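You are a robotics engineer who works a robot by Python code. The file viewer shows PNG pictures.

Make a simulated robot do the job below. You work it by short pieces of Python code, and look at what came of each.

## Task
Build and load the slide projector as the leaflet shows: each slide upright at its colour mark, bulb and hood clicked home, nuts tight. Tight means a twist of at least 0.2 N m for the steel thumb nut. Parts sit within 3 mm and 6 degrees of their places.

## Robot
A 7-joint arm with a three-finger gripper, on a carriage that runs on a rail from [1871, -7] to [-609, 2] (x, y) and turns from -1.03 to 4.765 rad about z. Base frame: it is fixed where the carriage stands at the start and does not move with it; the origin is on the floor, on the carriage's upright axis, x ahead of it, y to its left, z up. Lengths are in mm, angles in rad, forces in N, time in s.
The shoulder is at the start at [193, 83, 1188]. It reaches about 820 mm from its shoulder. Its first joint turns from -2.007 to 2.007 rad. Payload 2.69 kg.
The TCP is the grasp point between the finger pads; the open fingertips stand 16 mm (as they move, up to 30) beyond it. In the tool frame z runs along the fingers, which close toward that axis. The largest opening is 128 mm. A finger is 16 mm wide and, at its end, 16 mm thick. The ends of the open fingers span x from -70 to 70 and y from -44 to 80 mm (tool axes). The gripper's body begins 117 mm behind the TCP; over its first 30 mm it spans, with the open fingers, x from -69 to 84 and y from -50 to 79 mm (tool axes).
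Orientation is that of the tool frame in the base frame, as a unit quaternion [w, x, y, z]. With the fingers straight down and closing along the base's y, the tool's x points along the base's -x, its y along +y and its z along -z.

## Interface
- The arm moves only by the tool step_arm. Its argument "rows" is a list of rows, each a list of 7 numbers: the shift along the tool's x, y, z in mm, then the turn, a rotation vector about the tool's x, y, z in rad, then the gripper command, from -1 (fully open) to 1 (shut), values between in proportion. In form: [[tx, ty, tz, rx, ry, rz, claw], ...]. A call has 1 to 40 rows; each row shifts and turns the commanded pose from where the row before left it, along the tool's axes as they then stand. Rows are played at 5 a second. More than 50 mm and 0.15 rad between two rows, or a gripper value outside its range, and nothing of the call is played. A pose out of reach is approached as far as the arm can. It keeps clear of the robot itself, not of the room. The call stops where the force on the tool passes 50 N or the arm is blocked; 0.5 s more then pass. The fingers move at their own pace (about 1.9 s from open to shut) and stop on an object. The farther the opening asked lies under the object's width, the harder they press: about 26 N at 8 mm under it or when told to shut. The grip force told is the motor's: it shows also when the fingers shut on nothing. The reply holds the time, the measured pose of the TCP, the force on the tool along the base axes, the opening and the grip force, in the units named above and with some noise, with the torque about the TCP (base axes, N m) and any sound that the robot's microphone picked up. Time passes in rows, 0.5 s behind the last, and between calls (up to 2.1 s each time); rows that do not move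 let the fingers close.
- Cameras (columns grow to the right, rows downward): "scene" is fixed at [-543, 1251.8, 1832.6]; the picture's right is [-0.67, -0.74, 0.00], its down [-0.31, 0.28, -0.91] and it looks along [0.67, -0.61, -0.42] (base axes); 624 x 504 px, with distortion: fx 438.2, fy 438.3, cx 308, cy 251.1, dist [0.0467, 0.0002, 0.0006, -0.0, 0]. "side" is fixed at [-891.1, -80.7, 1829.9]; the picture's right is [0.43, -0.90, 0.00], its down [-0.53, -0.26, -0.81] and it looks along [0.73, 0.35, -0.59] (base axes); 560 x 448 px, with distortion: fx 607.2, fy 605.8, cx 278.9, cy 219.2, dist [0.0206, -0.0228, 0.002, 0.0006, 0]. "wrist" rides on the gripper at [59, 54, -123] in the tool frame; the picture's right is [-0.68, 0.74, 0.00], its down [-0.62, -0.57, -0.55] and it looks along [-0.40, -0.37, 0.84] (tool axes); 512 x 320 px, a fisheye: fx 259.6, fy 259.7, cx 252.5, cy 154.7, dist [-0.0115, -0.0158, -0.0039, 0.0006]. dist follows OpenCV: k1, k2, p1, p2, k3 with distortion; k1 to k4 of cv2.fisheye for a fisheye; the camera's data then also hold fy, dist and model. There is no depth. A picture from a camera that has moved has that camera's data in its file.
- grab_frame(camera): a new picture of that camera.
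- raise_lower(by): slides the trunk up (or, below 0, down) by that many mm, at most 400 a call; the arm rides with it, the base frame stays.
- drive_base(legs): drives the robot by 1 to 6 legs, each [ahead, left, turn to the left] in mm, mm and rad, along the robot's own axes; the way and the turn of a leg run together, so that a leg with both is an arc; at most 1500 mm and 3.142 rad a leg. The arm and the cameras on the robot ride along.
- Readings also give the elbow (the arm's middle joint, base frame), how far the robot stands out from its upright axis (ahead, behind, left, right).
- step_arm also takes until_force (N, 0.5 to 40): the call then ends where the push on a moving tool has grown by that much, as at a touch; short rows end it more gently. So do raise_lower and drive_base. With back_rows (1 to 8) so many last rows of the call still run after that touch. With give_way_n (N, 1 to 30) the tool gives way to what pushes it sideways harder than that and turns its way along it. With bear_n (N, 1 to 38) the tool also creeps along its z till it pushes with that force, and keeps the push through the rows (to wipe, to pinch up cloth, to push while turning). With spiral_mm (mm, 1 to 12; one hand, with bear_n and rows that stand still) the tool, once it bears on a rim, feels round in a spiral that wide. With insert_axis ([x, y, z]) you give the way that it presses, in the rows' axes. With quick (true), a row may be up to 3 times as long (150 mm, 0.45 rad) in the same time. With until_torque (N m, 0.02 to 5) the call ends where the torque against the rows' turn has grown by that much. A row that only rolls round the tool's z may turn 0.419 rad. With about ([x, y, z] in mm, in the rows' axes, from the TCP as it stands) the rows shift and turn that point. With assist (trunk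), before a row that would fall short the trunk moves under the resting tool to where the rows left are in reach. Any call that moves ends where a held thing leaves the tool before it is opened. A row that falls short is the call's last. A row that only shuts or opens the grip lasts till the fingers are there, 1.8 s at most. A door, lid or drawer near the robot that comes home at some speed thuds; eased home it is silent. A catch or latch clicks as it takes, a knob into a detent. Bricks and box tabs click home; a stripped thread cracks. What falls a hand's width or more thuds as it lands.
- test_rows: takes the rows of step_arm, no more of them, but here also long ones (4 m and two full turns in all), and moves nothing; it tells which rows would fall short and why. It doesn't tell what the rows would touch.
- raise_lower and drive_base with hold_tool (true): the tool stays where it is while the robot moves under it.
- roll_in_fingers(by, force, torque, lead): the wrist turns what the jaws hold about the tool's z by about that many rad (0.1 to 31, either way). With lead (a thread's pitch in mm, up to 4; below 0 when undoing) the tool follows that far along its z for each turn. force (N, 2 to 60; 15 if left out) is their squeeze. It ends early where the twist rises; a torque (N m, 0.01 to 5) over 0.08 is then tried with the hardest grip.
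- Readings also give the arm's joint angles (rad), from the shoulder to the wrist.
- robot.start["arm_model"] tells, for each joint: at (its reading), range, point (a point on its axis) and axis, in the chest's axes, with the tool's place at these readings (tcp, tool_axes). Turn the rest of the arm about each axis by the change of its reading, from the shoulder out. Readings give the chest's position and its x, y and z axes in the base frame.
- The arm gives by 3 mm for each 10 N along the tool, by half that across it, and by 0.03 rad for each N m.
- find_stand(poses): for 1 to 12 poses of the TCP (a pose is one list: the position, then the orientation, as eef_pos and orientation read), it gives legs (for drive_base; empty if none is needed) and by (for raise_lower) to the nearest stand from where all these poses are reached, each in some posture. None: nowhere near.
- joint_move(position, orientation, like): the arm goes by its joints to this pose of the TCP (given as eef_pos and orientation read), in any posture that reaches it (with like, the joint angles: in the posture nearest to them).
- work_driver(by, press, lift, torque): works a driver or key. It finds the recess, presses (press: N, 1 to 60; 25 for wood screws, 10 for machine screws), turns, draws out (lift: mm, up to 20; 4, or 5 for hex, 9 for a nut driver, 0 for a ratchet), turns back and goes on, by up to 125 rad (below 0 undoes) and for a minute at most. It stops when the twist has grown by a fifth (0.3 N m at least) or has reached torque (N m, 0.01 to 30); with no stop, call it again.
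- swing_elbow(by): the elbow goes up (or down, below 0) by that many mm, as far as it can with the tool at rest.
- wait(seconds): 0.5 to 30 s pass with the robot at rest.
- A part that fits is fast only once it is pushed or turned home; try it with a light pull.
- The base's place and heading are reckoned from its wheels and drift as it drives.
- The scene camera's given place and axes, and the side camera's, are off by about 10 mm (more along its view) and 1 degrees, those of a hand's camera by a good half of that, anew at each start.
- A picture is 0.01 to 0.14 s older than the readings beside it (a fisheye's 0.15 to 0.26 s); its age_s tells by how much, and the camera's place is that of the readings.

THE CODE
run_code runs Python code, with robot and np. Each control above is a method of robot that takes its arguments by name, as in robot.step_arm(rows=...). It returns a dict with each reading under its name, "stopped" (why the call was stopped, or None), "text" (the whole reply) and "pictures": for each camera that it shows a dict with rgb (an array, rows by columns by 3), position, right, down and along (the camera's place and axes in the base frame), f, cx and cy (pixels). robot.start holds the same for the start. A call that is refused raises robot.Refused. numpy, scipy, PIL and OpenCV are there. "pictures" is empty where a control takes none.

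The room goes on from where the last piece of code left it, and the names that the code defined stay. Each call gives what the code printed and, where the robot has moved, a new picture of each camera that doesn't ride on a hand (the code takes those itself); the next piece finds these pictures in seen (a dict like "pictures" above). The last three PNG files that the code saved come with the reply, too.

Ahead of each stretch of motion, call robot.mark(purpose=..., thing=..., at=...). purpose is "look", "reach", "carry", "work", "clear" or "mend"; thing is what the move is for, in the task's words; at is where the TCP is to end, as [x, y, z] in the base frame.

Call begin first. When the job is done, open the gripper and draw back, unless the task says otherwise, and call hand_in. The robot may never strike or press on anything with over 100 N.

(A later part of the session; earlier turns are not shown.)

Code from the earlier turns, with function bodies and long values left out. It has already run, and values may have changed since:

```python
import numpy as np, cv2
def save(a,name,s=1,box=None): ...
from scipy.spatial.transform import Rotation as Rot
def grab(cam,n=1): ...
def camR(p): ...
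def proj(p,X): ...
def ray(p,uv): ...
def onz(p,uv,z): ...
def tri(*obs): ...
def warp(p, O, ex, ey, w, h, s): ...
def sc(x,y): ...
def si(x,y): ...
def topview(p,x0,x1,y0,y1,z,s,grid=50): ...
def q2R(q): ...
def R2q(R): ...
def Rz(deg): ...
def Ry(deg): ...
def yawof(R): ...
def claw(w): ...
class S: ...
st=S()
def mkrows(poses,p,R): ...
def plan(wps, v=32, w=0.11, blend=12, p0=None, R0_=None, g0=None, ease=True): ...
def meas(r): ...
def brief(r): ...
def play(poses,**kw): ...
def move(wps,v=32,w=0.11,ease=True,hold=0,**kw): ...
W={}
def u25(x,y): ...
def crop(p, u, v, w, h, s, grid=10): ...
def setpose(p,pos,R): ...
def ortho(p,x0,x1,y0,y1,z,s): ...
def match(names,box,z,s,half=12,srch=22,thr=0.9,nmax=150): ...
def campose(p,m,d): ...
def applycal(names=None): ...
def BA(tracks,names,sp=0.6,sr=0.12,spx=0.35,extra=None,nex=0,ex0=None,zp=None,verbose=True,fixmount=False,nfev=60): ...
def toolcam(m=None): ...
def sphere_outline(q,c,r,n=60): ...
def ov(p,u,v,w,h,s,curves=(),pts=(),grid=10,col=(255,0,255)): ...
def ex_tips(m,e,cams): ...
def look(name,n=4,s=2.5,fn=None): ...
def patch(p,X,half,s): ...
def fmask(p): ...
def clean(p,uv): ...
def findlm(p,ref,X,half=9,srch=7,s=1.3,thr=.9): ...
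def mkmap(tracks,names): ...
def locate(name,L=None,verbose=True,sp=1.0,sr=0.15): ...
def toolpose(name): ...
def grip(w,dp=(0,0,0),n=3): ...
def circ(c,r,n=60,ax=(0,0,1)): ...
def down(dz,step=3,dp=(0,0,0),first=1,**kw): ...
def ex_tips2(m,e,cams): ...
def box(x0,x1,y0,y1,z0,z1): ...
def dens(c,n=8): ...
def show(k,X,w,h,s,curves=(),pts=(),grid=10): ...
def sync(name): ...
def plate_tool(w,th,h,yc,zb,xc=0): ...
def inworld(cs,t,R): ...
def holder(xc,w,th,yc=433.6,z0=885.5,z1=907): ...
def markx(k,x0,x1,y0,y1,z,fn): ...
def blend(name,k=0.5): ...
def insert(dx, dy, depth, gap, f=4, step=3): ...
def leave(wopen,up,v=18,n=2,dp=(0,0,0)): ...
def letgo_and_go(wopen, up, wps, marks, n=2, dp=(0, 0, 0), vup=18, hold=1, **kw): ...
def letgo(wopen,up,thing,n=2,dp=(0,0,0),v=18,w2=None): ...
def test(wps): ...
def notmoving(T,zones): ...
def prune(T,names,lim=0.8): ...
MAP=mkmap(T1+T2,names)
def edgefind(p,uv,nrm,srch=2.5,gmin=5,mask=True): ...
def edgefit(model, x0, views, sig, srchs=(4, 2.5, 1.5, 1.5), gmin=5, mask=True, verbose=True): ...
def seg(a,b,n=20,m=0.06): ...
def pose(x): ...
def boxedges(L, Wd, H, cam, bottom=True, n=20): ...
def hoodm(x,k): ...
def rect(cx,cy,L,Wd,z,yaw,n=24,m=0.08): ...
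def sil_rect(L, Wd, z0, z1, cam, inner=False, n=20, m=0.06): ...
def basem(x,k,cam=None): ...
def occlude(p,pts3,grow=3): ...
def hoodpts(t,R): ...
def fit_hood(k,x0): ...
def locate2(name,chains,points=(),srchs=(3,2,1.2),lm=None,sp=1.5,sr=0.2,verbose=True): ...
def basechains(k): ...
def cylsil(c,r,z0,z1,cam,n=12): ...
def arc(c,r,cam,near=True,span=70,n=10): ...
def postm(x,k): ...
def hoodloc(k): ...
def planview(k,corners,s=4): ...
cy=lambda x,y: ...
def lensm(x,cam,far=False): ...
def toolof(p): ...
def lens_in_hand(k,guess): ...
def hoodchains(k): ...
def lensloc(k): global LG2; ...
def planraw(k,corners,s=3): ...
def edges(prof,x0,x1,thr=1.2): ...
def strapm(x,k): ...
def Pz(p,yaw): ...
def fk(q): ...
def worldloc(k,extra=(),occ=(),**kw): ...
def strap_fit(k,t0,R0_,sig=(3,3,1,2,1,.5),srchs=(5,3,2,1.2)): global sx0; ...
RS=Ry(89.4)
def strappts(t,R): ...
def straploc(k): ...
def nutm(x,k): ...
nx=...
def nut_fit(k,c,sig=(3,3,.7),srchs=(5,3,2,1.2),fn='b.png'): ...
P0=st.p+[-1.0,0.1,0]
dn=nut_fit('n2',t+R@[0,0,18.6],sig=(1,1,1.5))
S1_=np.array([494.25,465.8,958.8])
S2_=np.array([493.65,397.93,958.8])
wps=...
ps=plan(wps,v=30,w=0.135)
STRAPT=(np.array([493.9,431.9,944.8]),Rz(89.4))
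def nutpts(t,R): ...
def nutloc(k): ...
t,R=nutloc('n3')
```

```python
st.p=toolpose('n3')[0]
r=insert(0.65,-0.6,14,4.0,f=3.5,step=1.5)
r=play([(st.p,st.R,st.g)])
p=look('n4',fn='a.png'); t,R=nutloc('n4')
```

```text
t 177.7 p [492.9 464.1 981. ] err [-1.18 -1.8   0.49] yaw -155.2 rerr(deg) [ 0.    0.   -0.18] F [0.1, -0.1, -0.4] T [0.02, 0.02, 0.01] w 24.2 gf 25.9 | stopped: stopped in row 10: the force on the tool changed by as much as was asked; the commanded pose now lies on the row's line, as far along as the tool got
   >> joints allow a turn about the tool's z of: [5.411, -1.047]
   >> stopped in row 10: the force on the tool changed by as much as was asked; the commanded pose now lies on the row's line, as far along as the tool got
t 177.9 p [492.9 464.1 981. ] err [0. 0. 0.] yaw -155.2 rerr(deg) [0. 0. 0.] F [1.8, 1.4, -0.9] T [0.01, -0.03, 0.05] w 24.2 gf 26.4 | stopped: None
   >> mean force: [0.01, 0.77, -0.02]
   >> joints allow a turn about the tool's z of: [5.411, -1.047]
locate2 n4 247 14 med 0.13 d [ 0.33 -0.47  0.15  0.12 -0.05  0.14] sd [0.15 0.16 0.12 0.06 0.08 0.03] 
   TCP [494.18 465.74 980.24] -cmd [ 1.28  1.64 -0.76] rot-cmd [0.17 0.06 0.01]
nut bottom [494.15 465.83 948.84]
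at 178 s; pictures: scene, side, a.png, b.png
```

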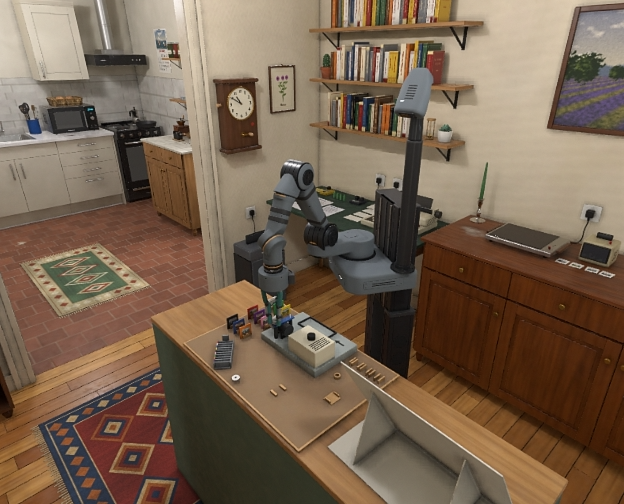

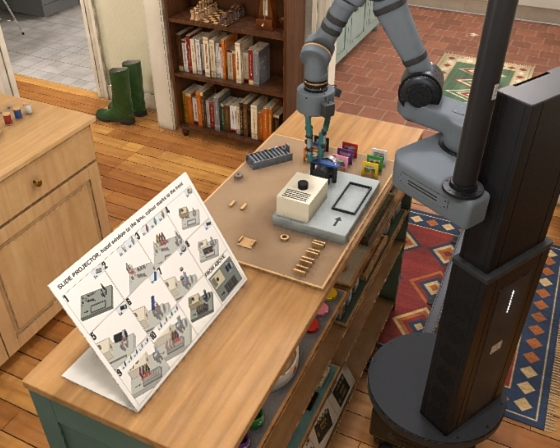

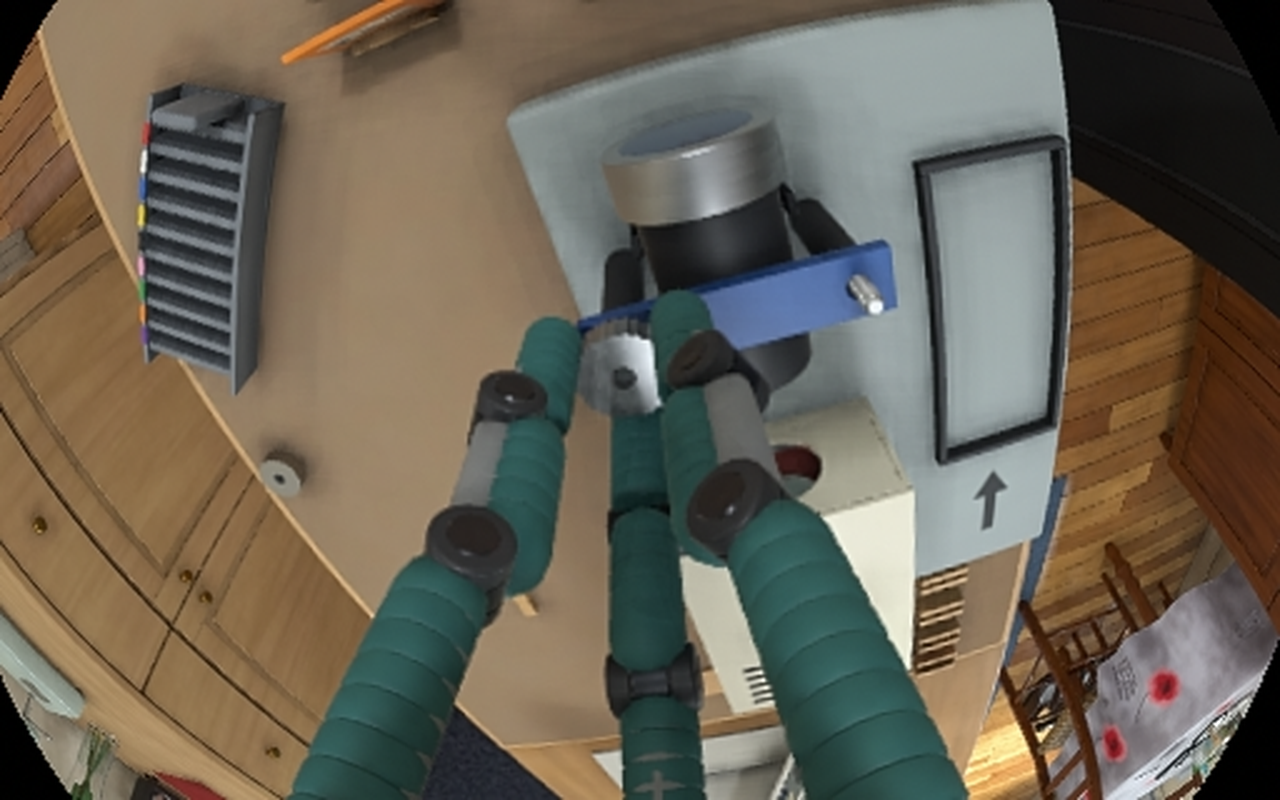

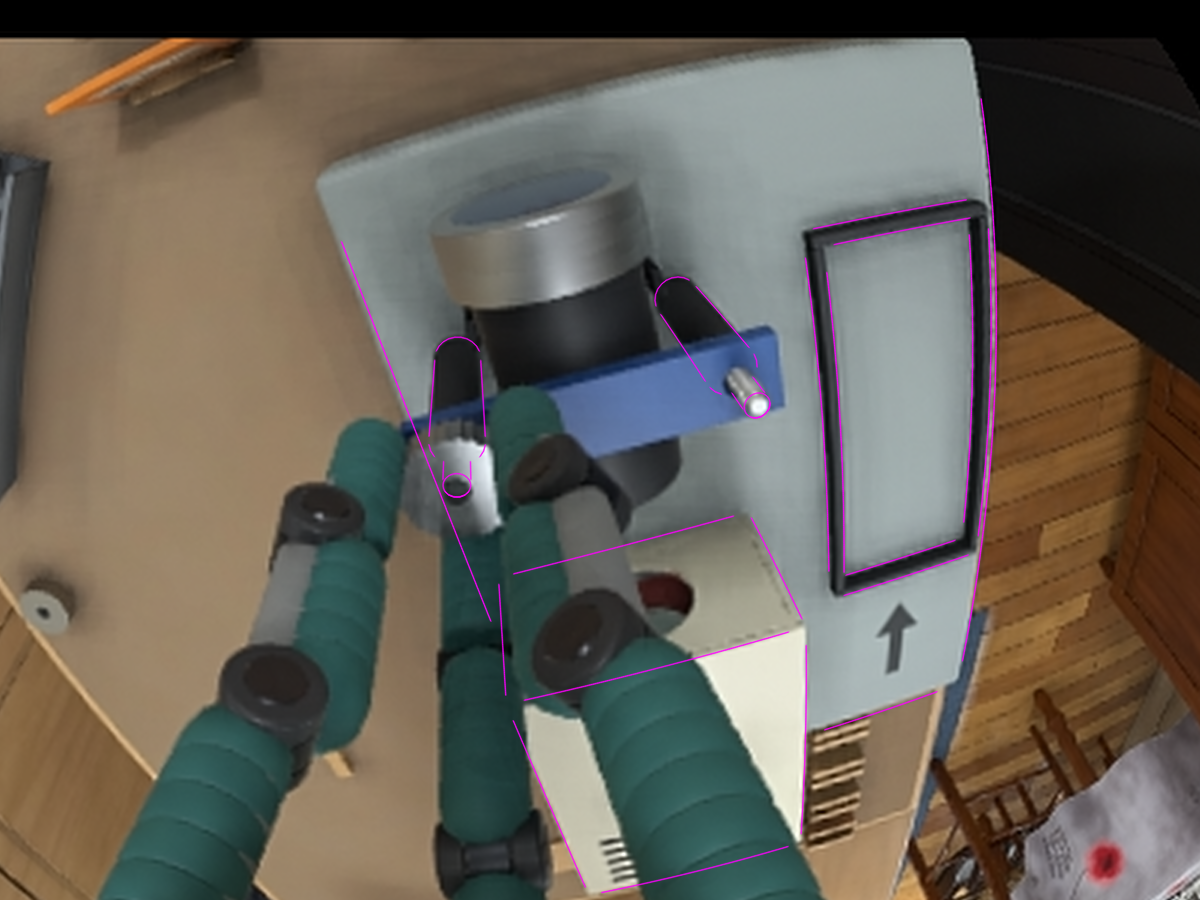

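```python
robot.mark(purpose='work',thing='thumb nut',at=[494.25,465.8,976])
r=robot.roll_in_fingers(by=31,force=15,torque=0.3,lead=1.0); st.last=r
print(r['stopped']); print(r['text'])
st.p,st.R=meas(r); st.g=claw(r['grip_width'])
p=look('n5',fn='a.png'); t,R=nutloc('n5')
```

```text
it turns too hard, or the strokes slip, at about 0.28 N m
time: 243.2
eef_pos: [493.2, 465.7, 978.0]
orientation: [-0.005, -0.017, 1.0, -0.003]
force: [-0.1, 0.5, 1.1]
mean force: [-0.21, 0.1, -0.16]
ft_torque: [-0.02, 0.0, -0.01]
grip_width: 37.1
grip_force: 0.1
joint angles: [-0.663, 0.271, 0.356, 2.356, -0.105, 0.501, 1.279]
elbow: [479.5, 337.7, 1459.1]
trunk travel left (down, up): [-815.0, 175.0]
robot x, y, heading: [461.0, -4.7, 1.064]
stands out: [885.0, 722.0, 1182.0, 1479.0]
chest position: [461.7, -0.9, 1198.2]
chest axes: [[0.4838, 0.8752, 0.0], [-0.8752, 0.4838, 0.0], [0.0, 0.0, 1.0]]
fingers rolled: 19.042
strokes: 8
stopped: it turns too hard, or the strokes slip, at about 0.28 N m
locate2 n5 199 34 med 0.16 d [ 0.23 -0.13 -0.07  0.14  0.09  0.03] sd [0.13 0.13 0.1  0.05 0.07 0.03] 
   TCP [494.84 465.65 976.52] -cmd [ 1.64 -0.05 -1.48] rot-cmd [ 0.29  0.01 -0.08]
nut bottom [494.52 465.61 945.12]
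at 243 s; pictures: scene, side, a.png, b.png
```

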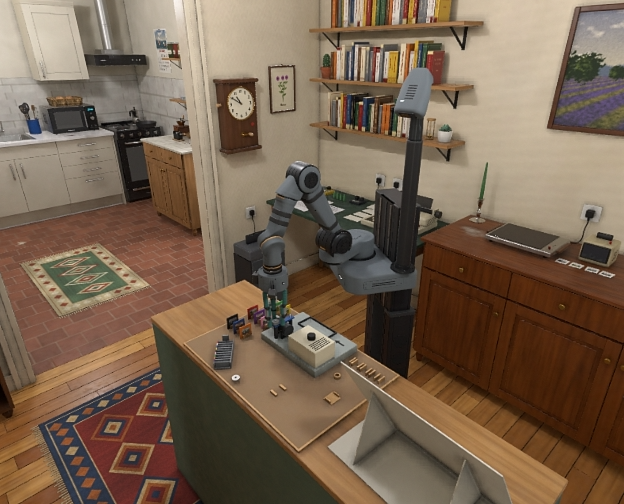

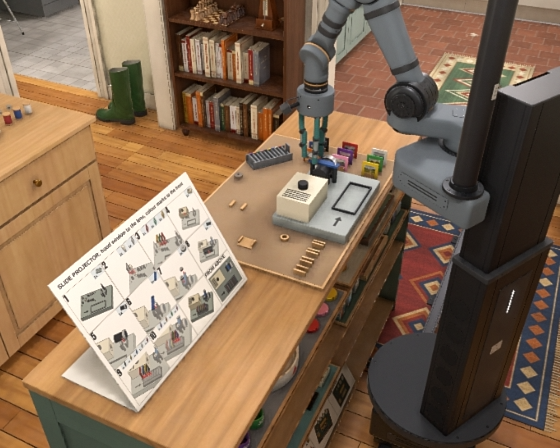

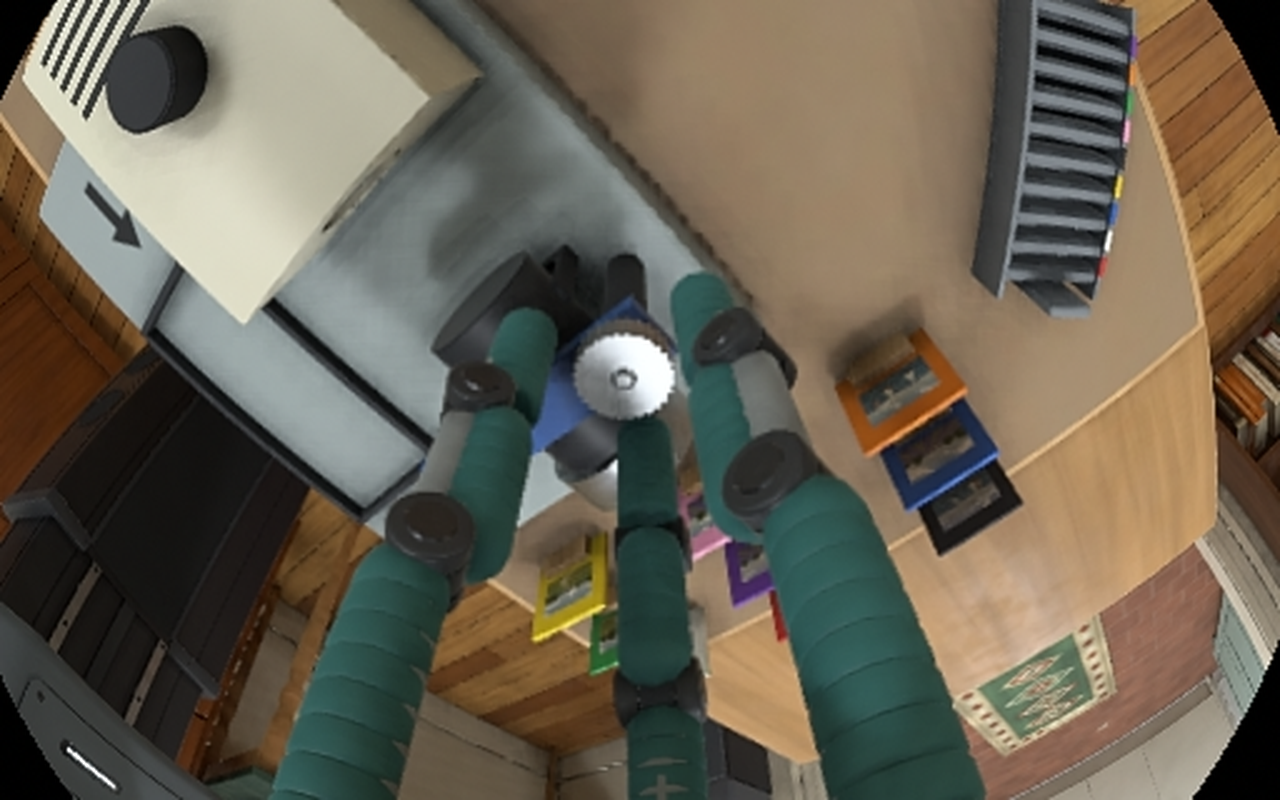

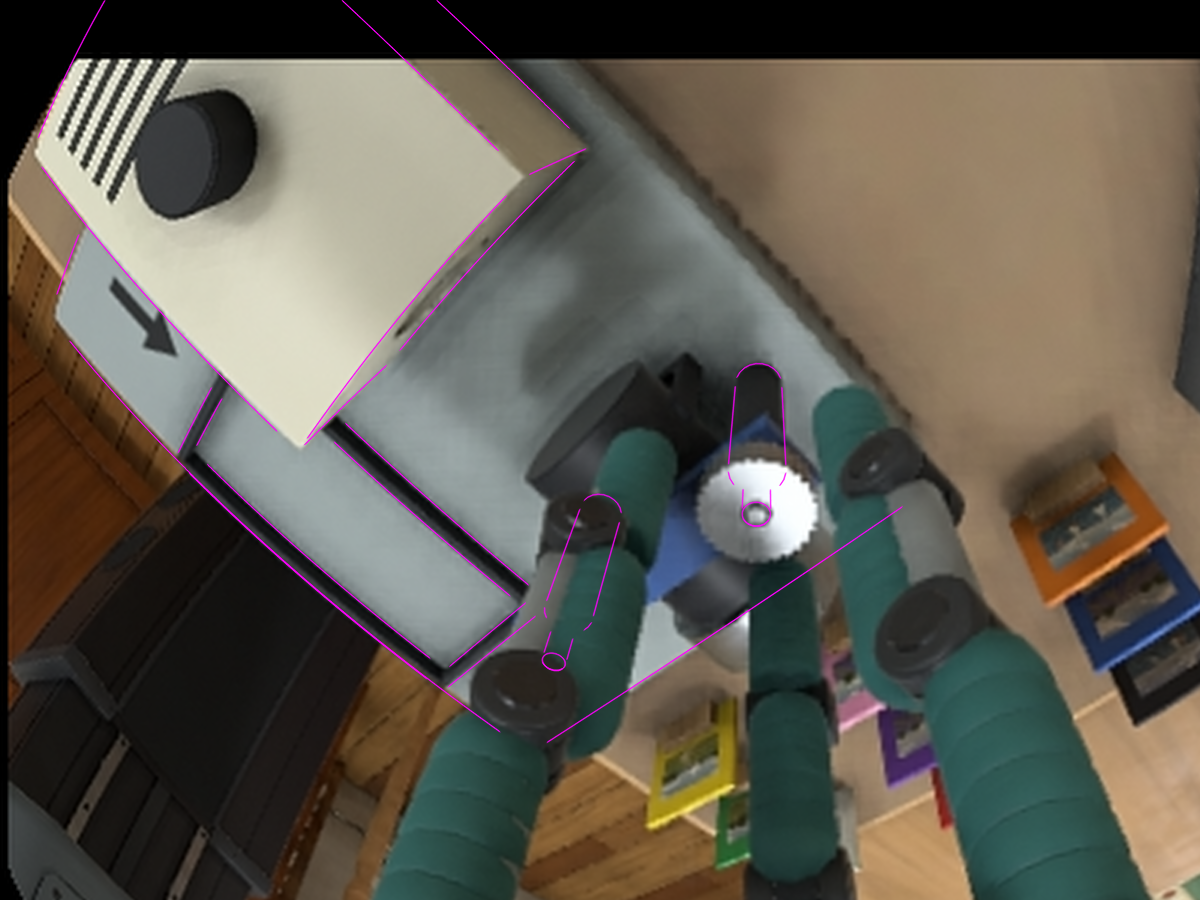

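```python
import inspect
print(toolpose('n5')[0], st.p)
nut_fit('n5',[494.25,465.8,957.7],fn='a.png')
save(W['n5']['rgb'],'b.png',2.5)
sc=grab('scene',4); save(sc['rgb'],'c.png',2)
```

```text
[494.84 465.65 976.52] [493.2 465.7 978. ]
numpy/_core/fromnumeric.py:3860: RuntimeWarning: Mean of empty slice.
  return _methods._mean(a, axis=axis, dtype=dtype,
numpy/_core/_methods.py:144: RuntimeWarning: invalid value encountered in scalar divide
  ret = ret.dtype.type(ret / rcount)
fit [494.25 465.8  957.7   12.76   9.23   2.82] n 0 med nan 
  sd [3.   3.   0.7  0.05 0.05 0.05]
nut top rel. TCP (base axes) [ -0.59   0.15 -18.82] tool [ 0.4   0.19 18.83]
at 243 s; pictures: a.png, b.png, c.png
```

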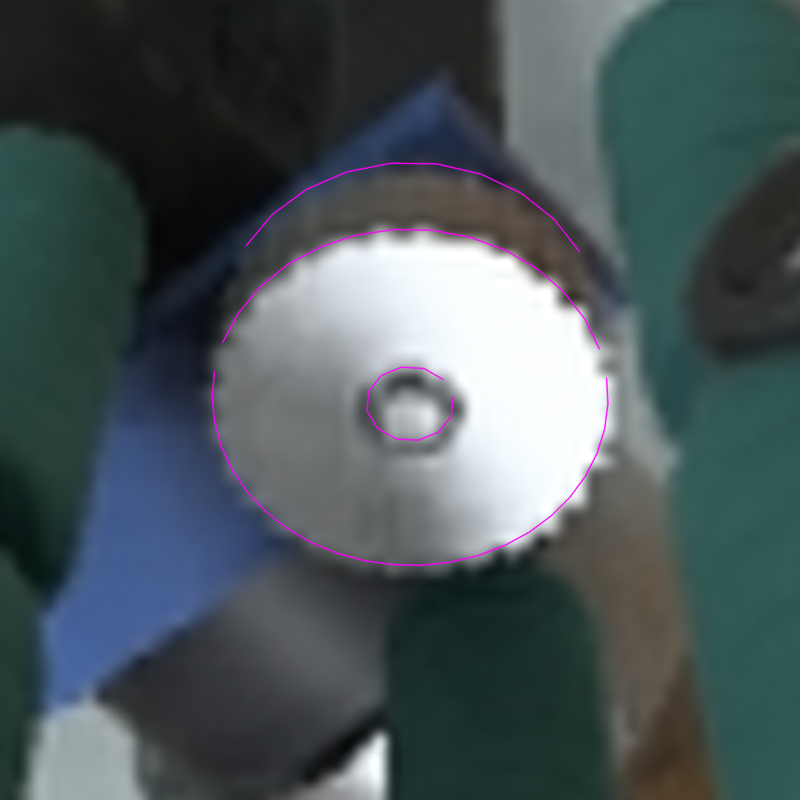

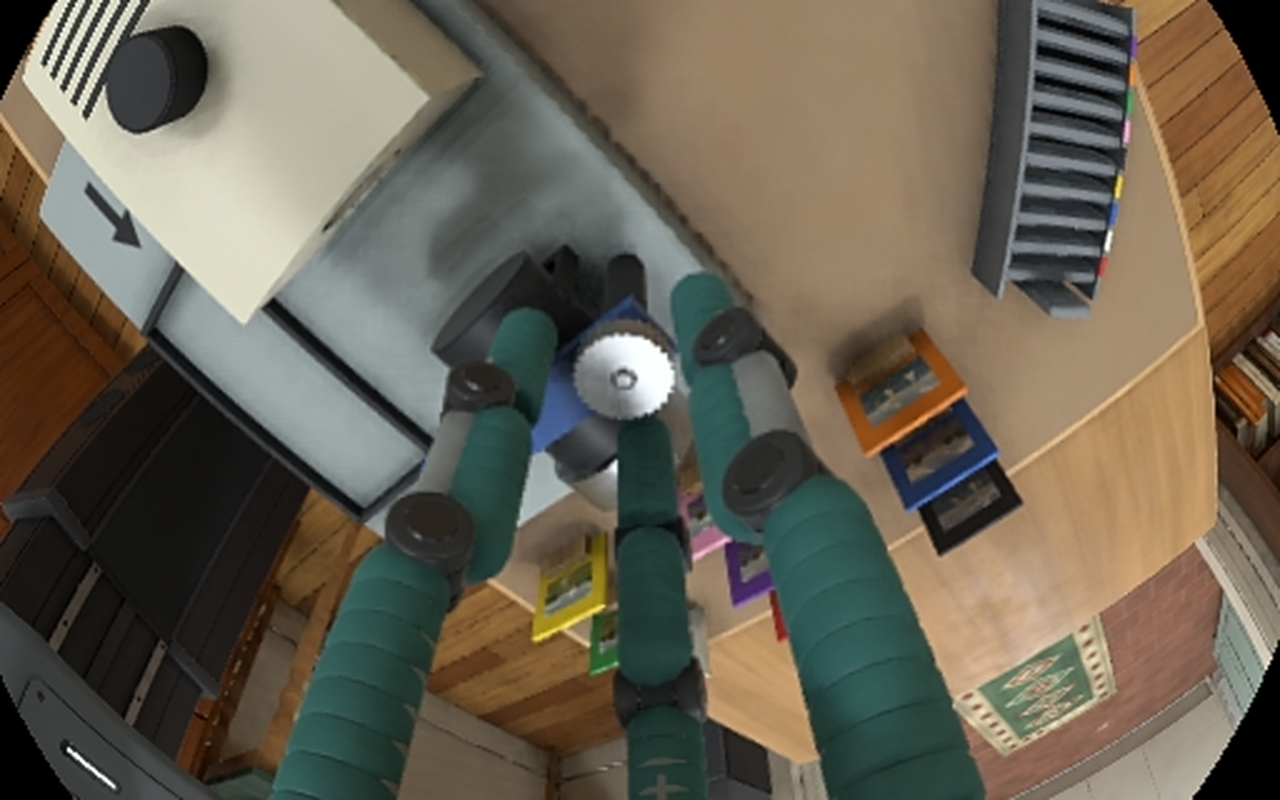

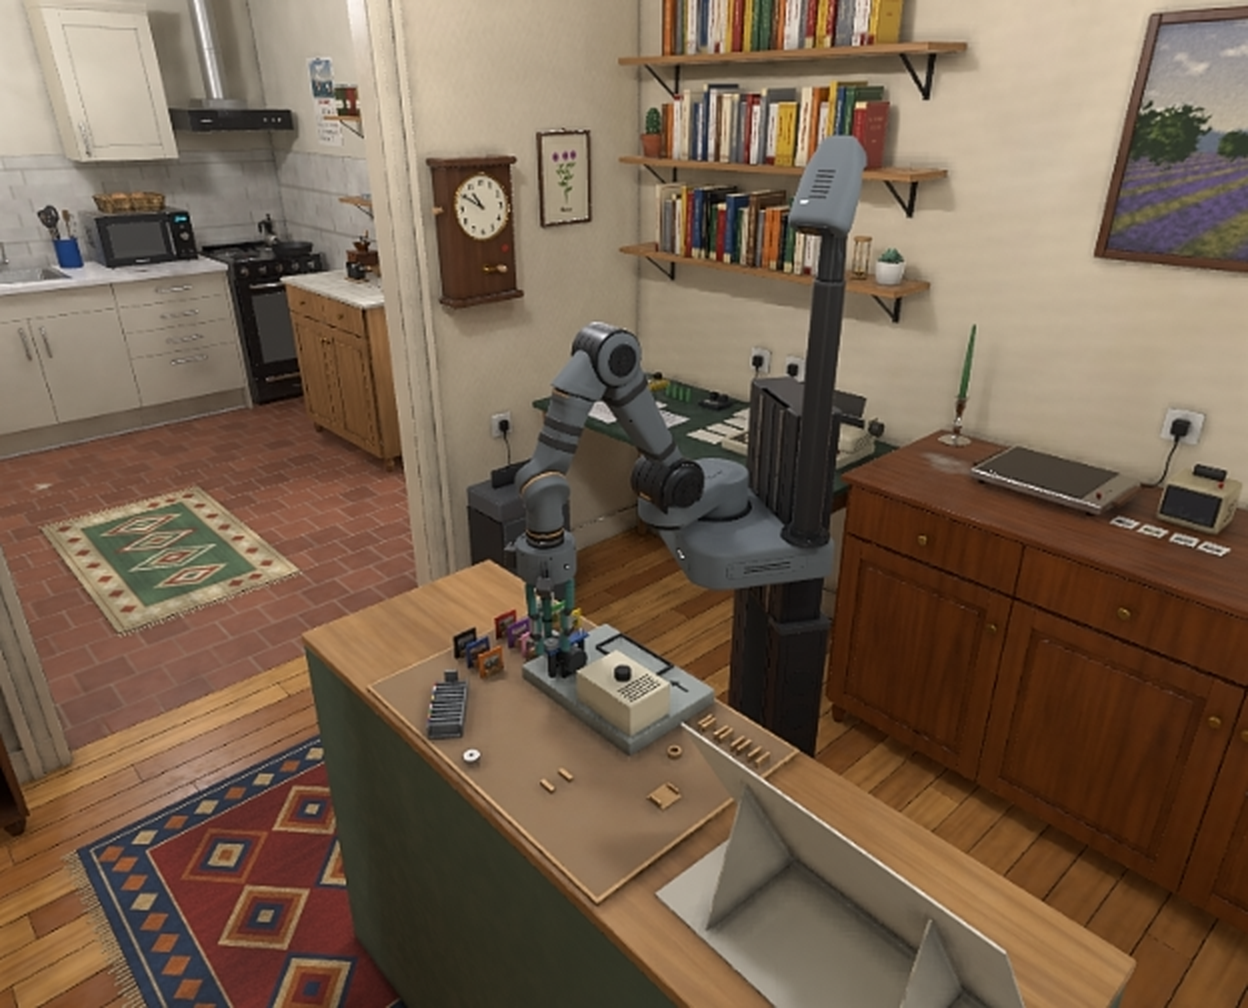

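```python
W['n5'].pop('fm',None); nut_fit('n5',[494.25,465.8,957.7],fn='a.png')
t,R=toolpose('n5'); print(Rot.from_matrix(R@st.R.T).as_rotvec(degrees=True), yawof(st.R))
st.p=t.copy()
N2=np.array([436.4,679.6,869.8])
test([(st.p+[0,0,28],Ry(2)),([470,560,1005],Ry(40)),([436.4,679.6,950],Ry(100)),([436.4,679.6,888],Ry(100)),([436.4,660,960],Ry(110)),([493.65,397.93,1010],Ry(205)),([493.65,397.93,978],Ry(205))])
```

```text
fit [494.58 465.62 957.82  12.77   9.23   2.83] n 36 med 0.14 
  sd [0.28 0.27 0.6  0.05 0.05 0.05]
nut top rel. TCP (base axes) [ -0.26  -0.03 -18.71] tool [ 0.07 -0.01 18.71]
[ 0.29  0.01 -0.08] 1.94786887320231
every row is in reach
at 243 s; pictures: scene, side, a.png
```

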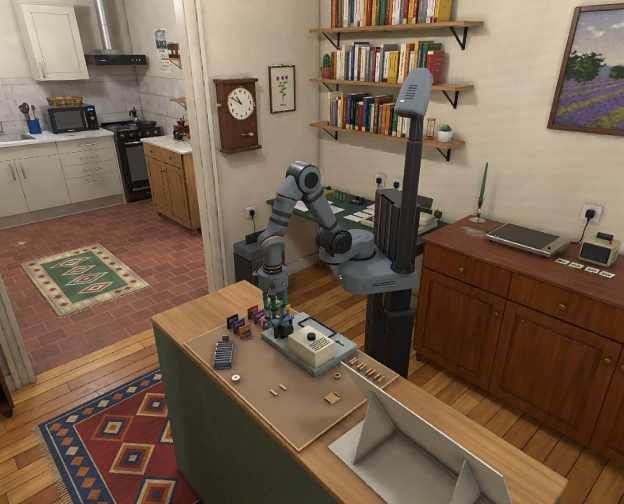

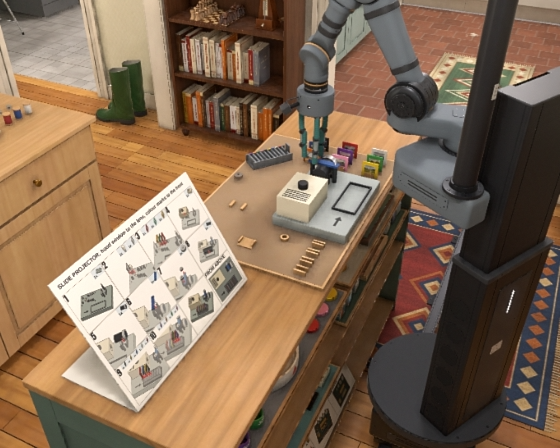

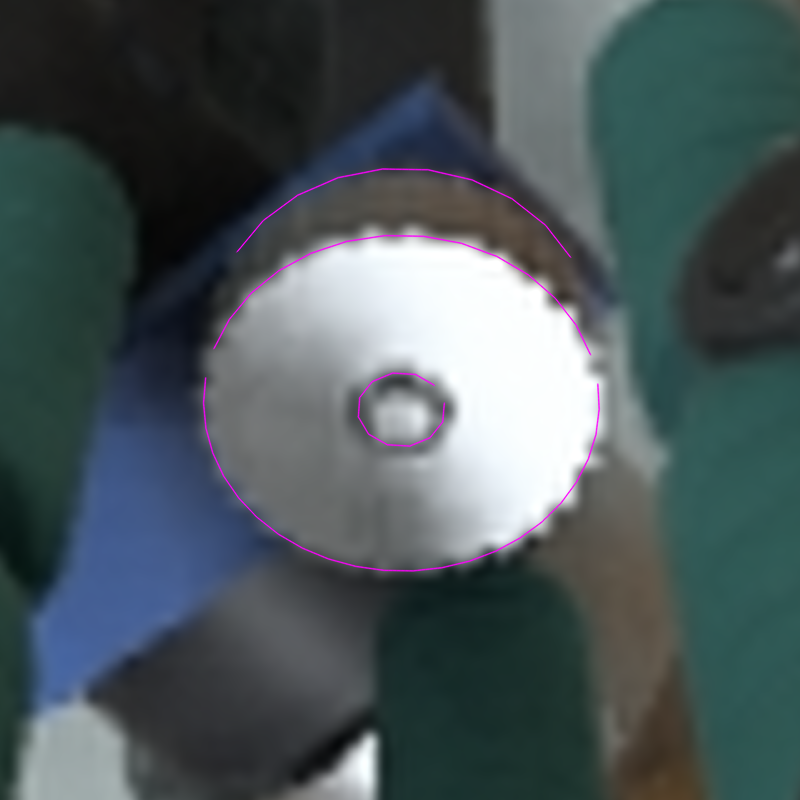

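```python
robot.mark(purpose='reach',thing='second thumb nut',at=[436.4,679.6,888.3])
P0=st.p.copy()
r=move([(P0+[0,0,28],Ry(2),claw(40),18),([472,545,1003],Ry(35),claw(44)),([436.4,679.6,945],Ry(100),claw(44)),([436.4,679.6,912],Ry(100),claw(44),20)],v=34,w=0.13,hold=2)
look('n6',fn='a.png'); locate('n6'); rel=nut_fit('n6',N2)
```

```text
t 247.5 p [434.  678.4 915.4] err [-2.4 -1.2  3.4] yaw 99.8 rerr(deg) [ 0.25 -0.06 -0.18] F [-0.7, 0.0, -0.6] T [0.0, 0.03, 0.02] w 43.8 gf 0.0 | stopped: None
   >> mean force: [-0.07, 0.2, -0.09]
   >> joints allow a turn about the tool's z of: [3.665, -2.618]
locate n6 27 med px 0.18 d [ 1.34 -0.79 -0.22 -0.01  0.12  0.1 ] sd [0.39 0.19 0.43] 
   TCP [436.82 678.88 914.56] -cmd [ 0.42 -0.72  2.56] rot-cmd [ 0.18 -0.05 -0.17]
fit [436.84 679.61 869.85  12.76   9.23   2.83] n 41 med 0.12 
  sd [0.22 0.31 0.62 0.05 0.05 0.05]
nut top rel. TCP (base axes) [  0.01   0.73 -44.7 ] tool [-0.59 -0.08 44.7 ]
at 248 s; pictures: scene, side, a.png, b.png
```

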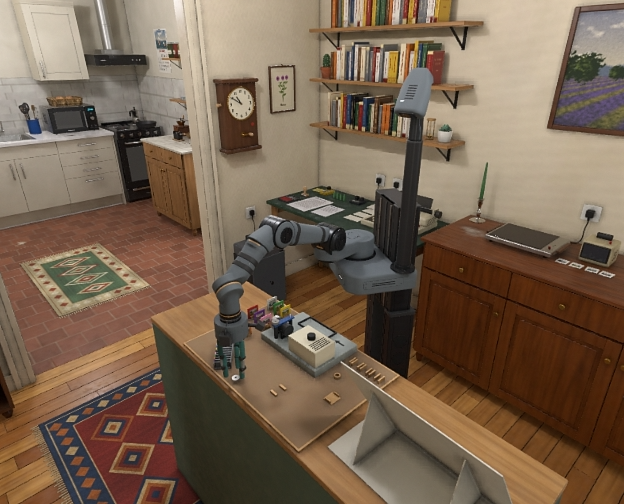

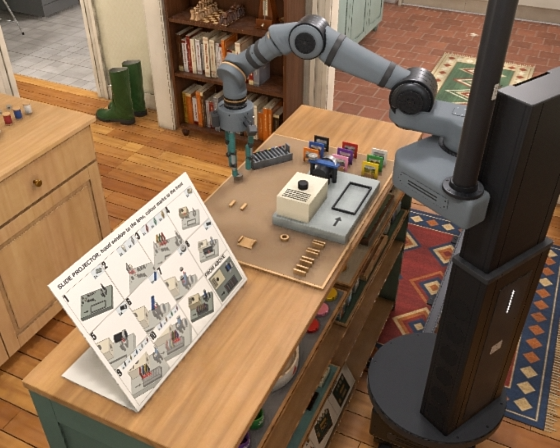

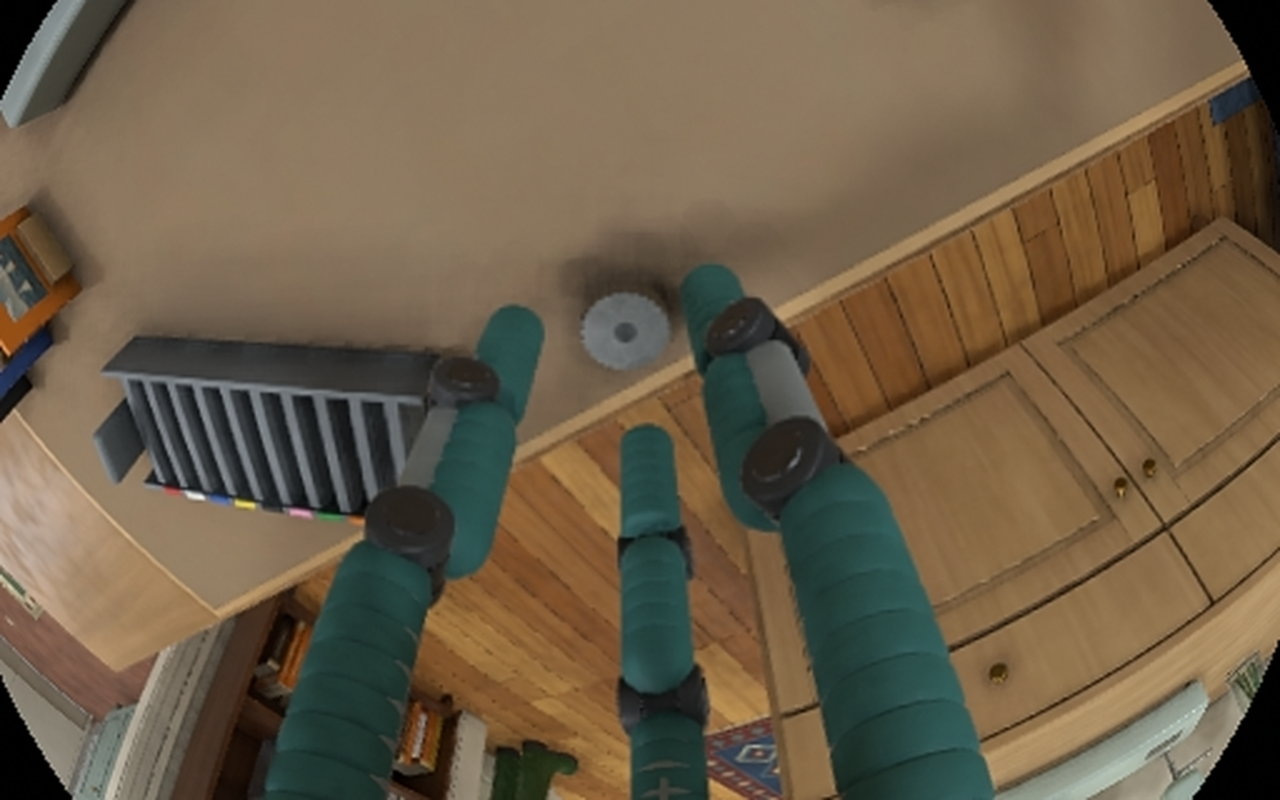

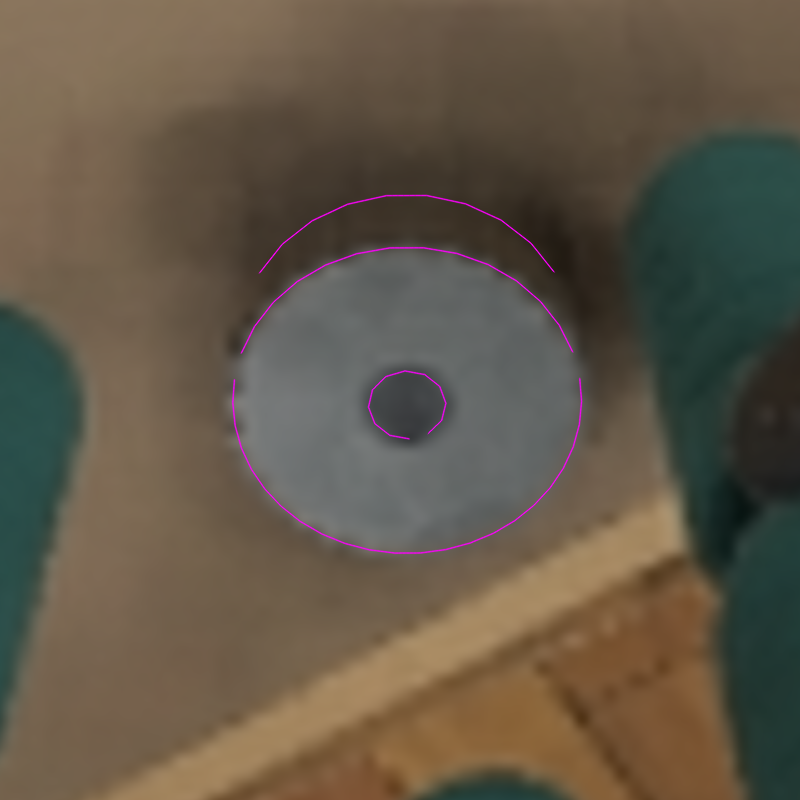

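```python
sync('n6')
r=move([(st.p+[0,0.5,-25.6],None,claw(38),8)],until_force=5,hold=1)
if not r['stopped']:
    r=grip(0,n=4)
    look('n7',fn='a.png'); locate('n7'); t,R=toolpose('n7'); rel=nut_fit('n7',t+R@[0,0,18.6],sig=(1.5,1.5,1.5),srchs=(3,2,1.2))
```

```text
t 249.7 p [435.3 680.6 889. ] err [-1.52  1.22  0.04] yaw 99.7 rerr(deg) [ 0.    0.   -0.27] F [0.0, -1.0, -0.4] T [-0.01, -0.01, 0.02] w 37.8 gf 0.0 | stopped: None
   >> joints allow a turn about the tool's z of: [3.665, -2.618]
t 251.1 p [435.3 680.6 889. ] err [-1.52  1.22  0.04] yaw 99.7 rerr(deg) [ 0.    0.   -0.27] F [-0.3, -0.7, 0.9] T [0.0, -0.03, 0.0] w 24.5 gf 26.1 | stopped: None
   >> mean force: [-0.08, 0.08, 0.32]
   >> joints allow a turn about the tool's z of: [3.665, -2.618]
locate n7 30 med px 0.33 d [ 0.73 -1.32  0.14 -0.08  0.09 -0.03] sd [0.33 0.22 0.39] 
   TCP [437.81 681.72 887.7 ] -cmd [ 0.99  2.34 -1.26] rot-cmd [ 0.08 -0.1  -0.26]
fit [438.23 681.94 869.25  12.76   9.23   2.83] n 16 med 0.18 
  sd [0.44 0.58 1.1  0.05 0.05 0.05]
nut top rel. TCP (base axes) [  0.42   0.21 -18.45] tool [-0.12 -0.41 18.45]
at 251 s; pictures: scene, side, a.png, b.png
```

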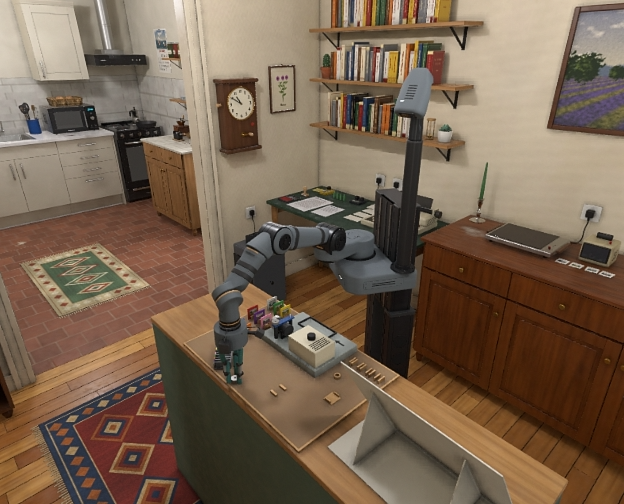

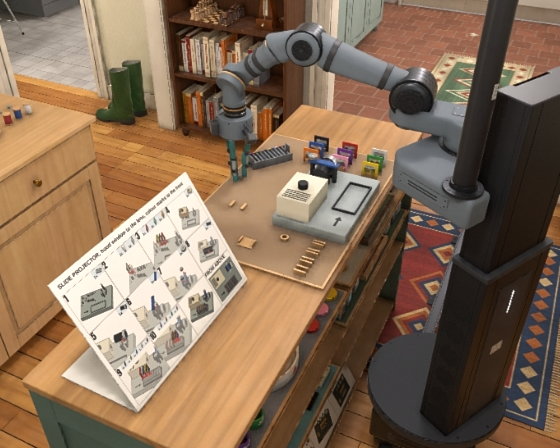

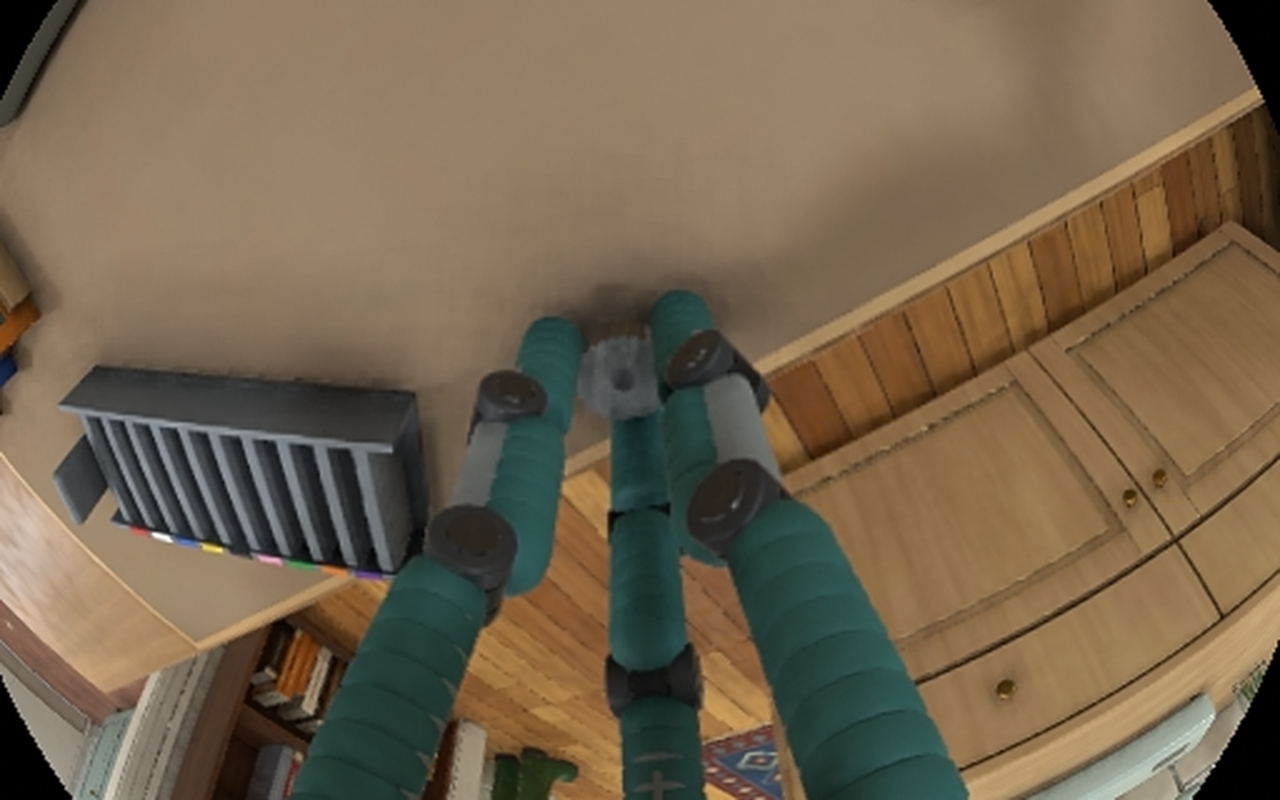

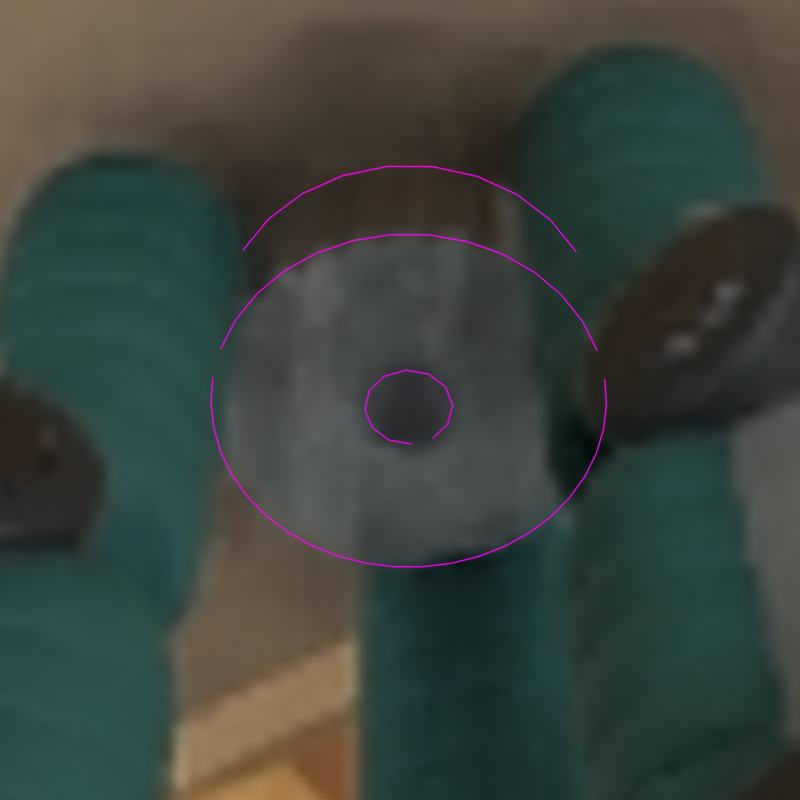

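```python
st.p=st.p-np.array([0.42,-0.72,2.56])+np.array([0.3,0.3,0.3])
robot.mark(purpose='carry',thing='second thumb nut',at=[493.65,397.93,980.2])
P0=st.p.copy()
r=move([(P0+[0,-3,35],Ry(103),None,20),([462,560,1003],Ry(145),None),([493.65,397.93,1008],Ry(205),None),([493.65,397.93,993.3],Ry(205),None,8)],v=34,w=0.13,hold=2)
look('n8',fn='a.png'); t,R=nutloc('n8'); print('stud',S2_)
```

```text
t 255.7 p [491.8 396.3 993.8] err [-1.85 -1.63  0.5 ] yaw -155.2 rerr(deg) [ 0.09  0.14 -0.18] F [0.1, 0.1, -1.1] T [-0.02, -0.02, 0.0] w 24.5 gf 25.7 | stopped: None
   >> mean force: [-0.22, -0.08, -0.08]
   >> joints allow a turn about the tool's z of: [4.887, -1.222]
locate2 n8 220 9 med 0.10 d [-0.91  0.09 -0.26  0.17  0.09  0.14] sd [0.16 0.2  0.2  0.07 0.09 0.04] 
   TCP [493.36 398.16 993.43] -cmd [-0.29  0.23  0.13] rot-cmd [ 0.33  0.17 -0.04]
nut bottom [493.27 398.34 962.03]
stud [493.65 397.93 958.8 ]
at 256 s; pictures: scene, side, a.png, b.png
```

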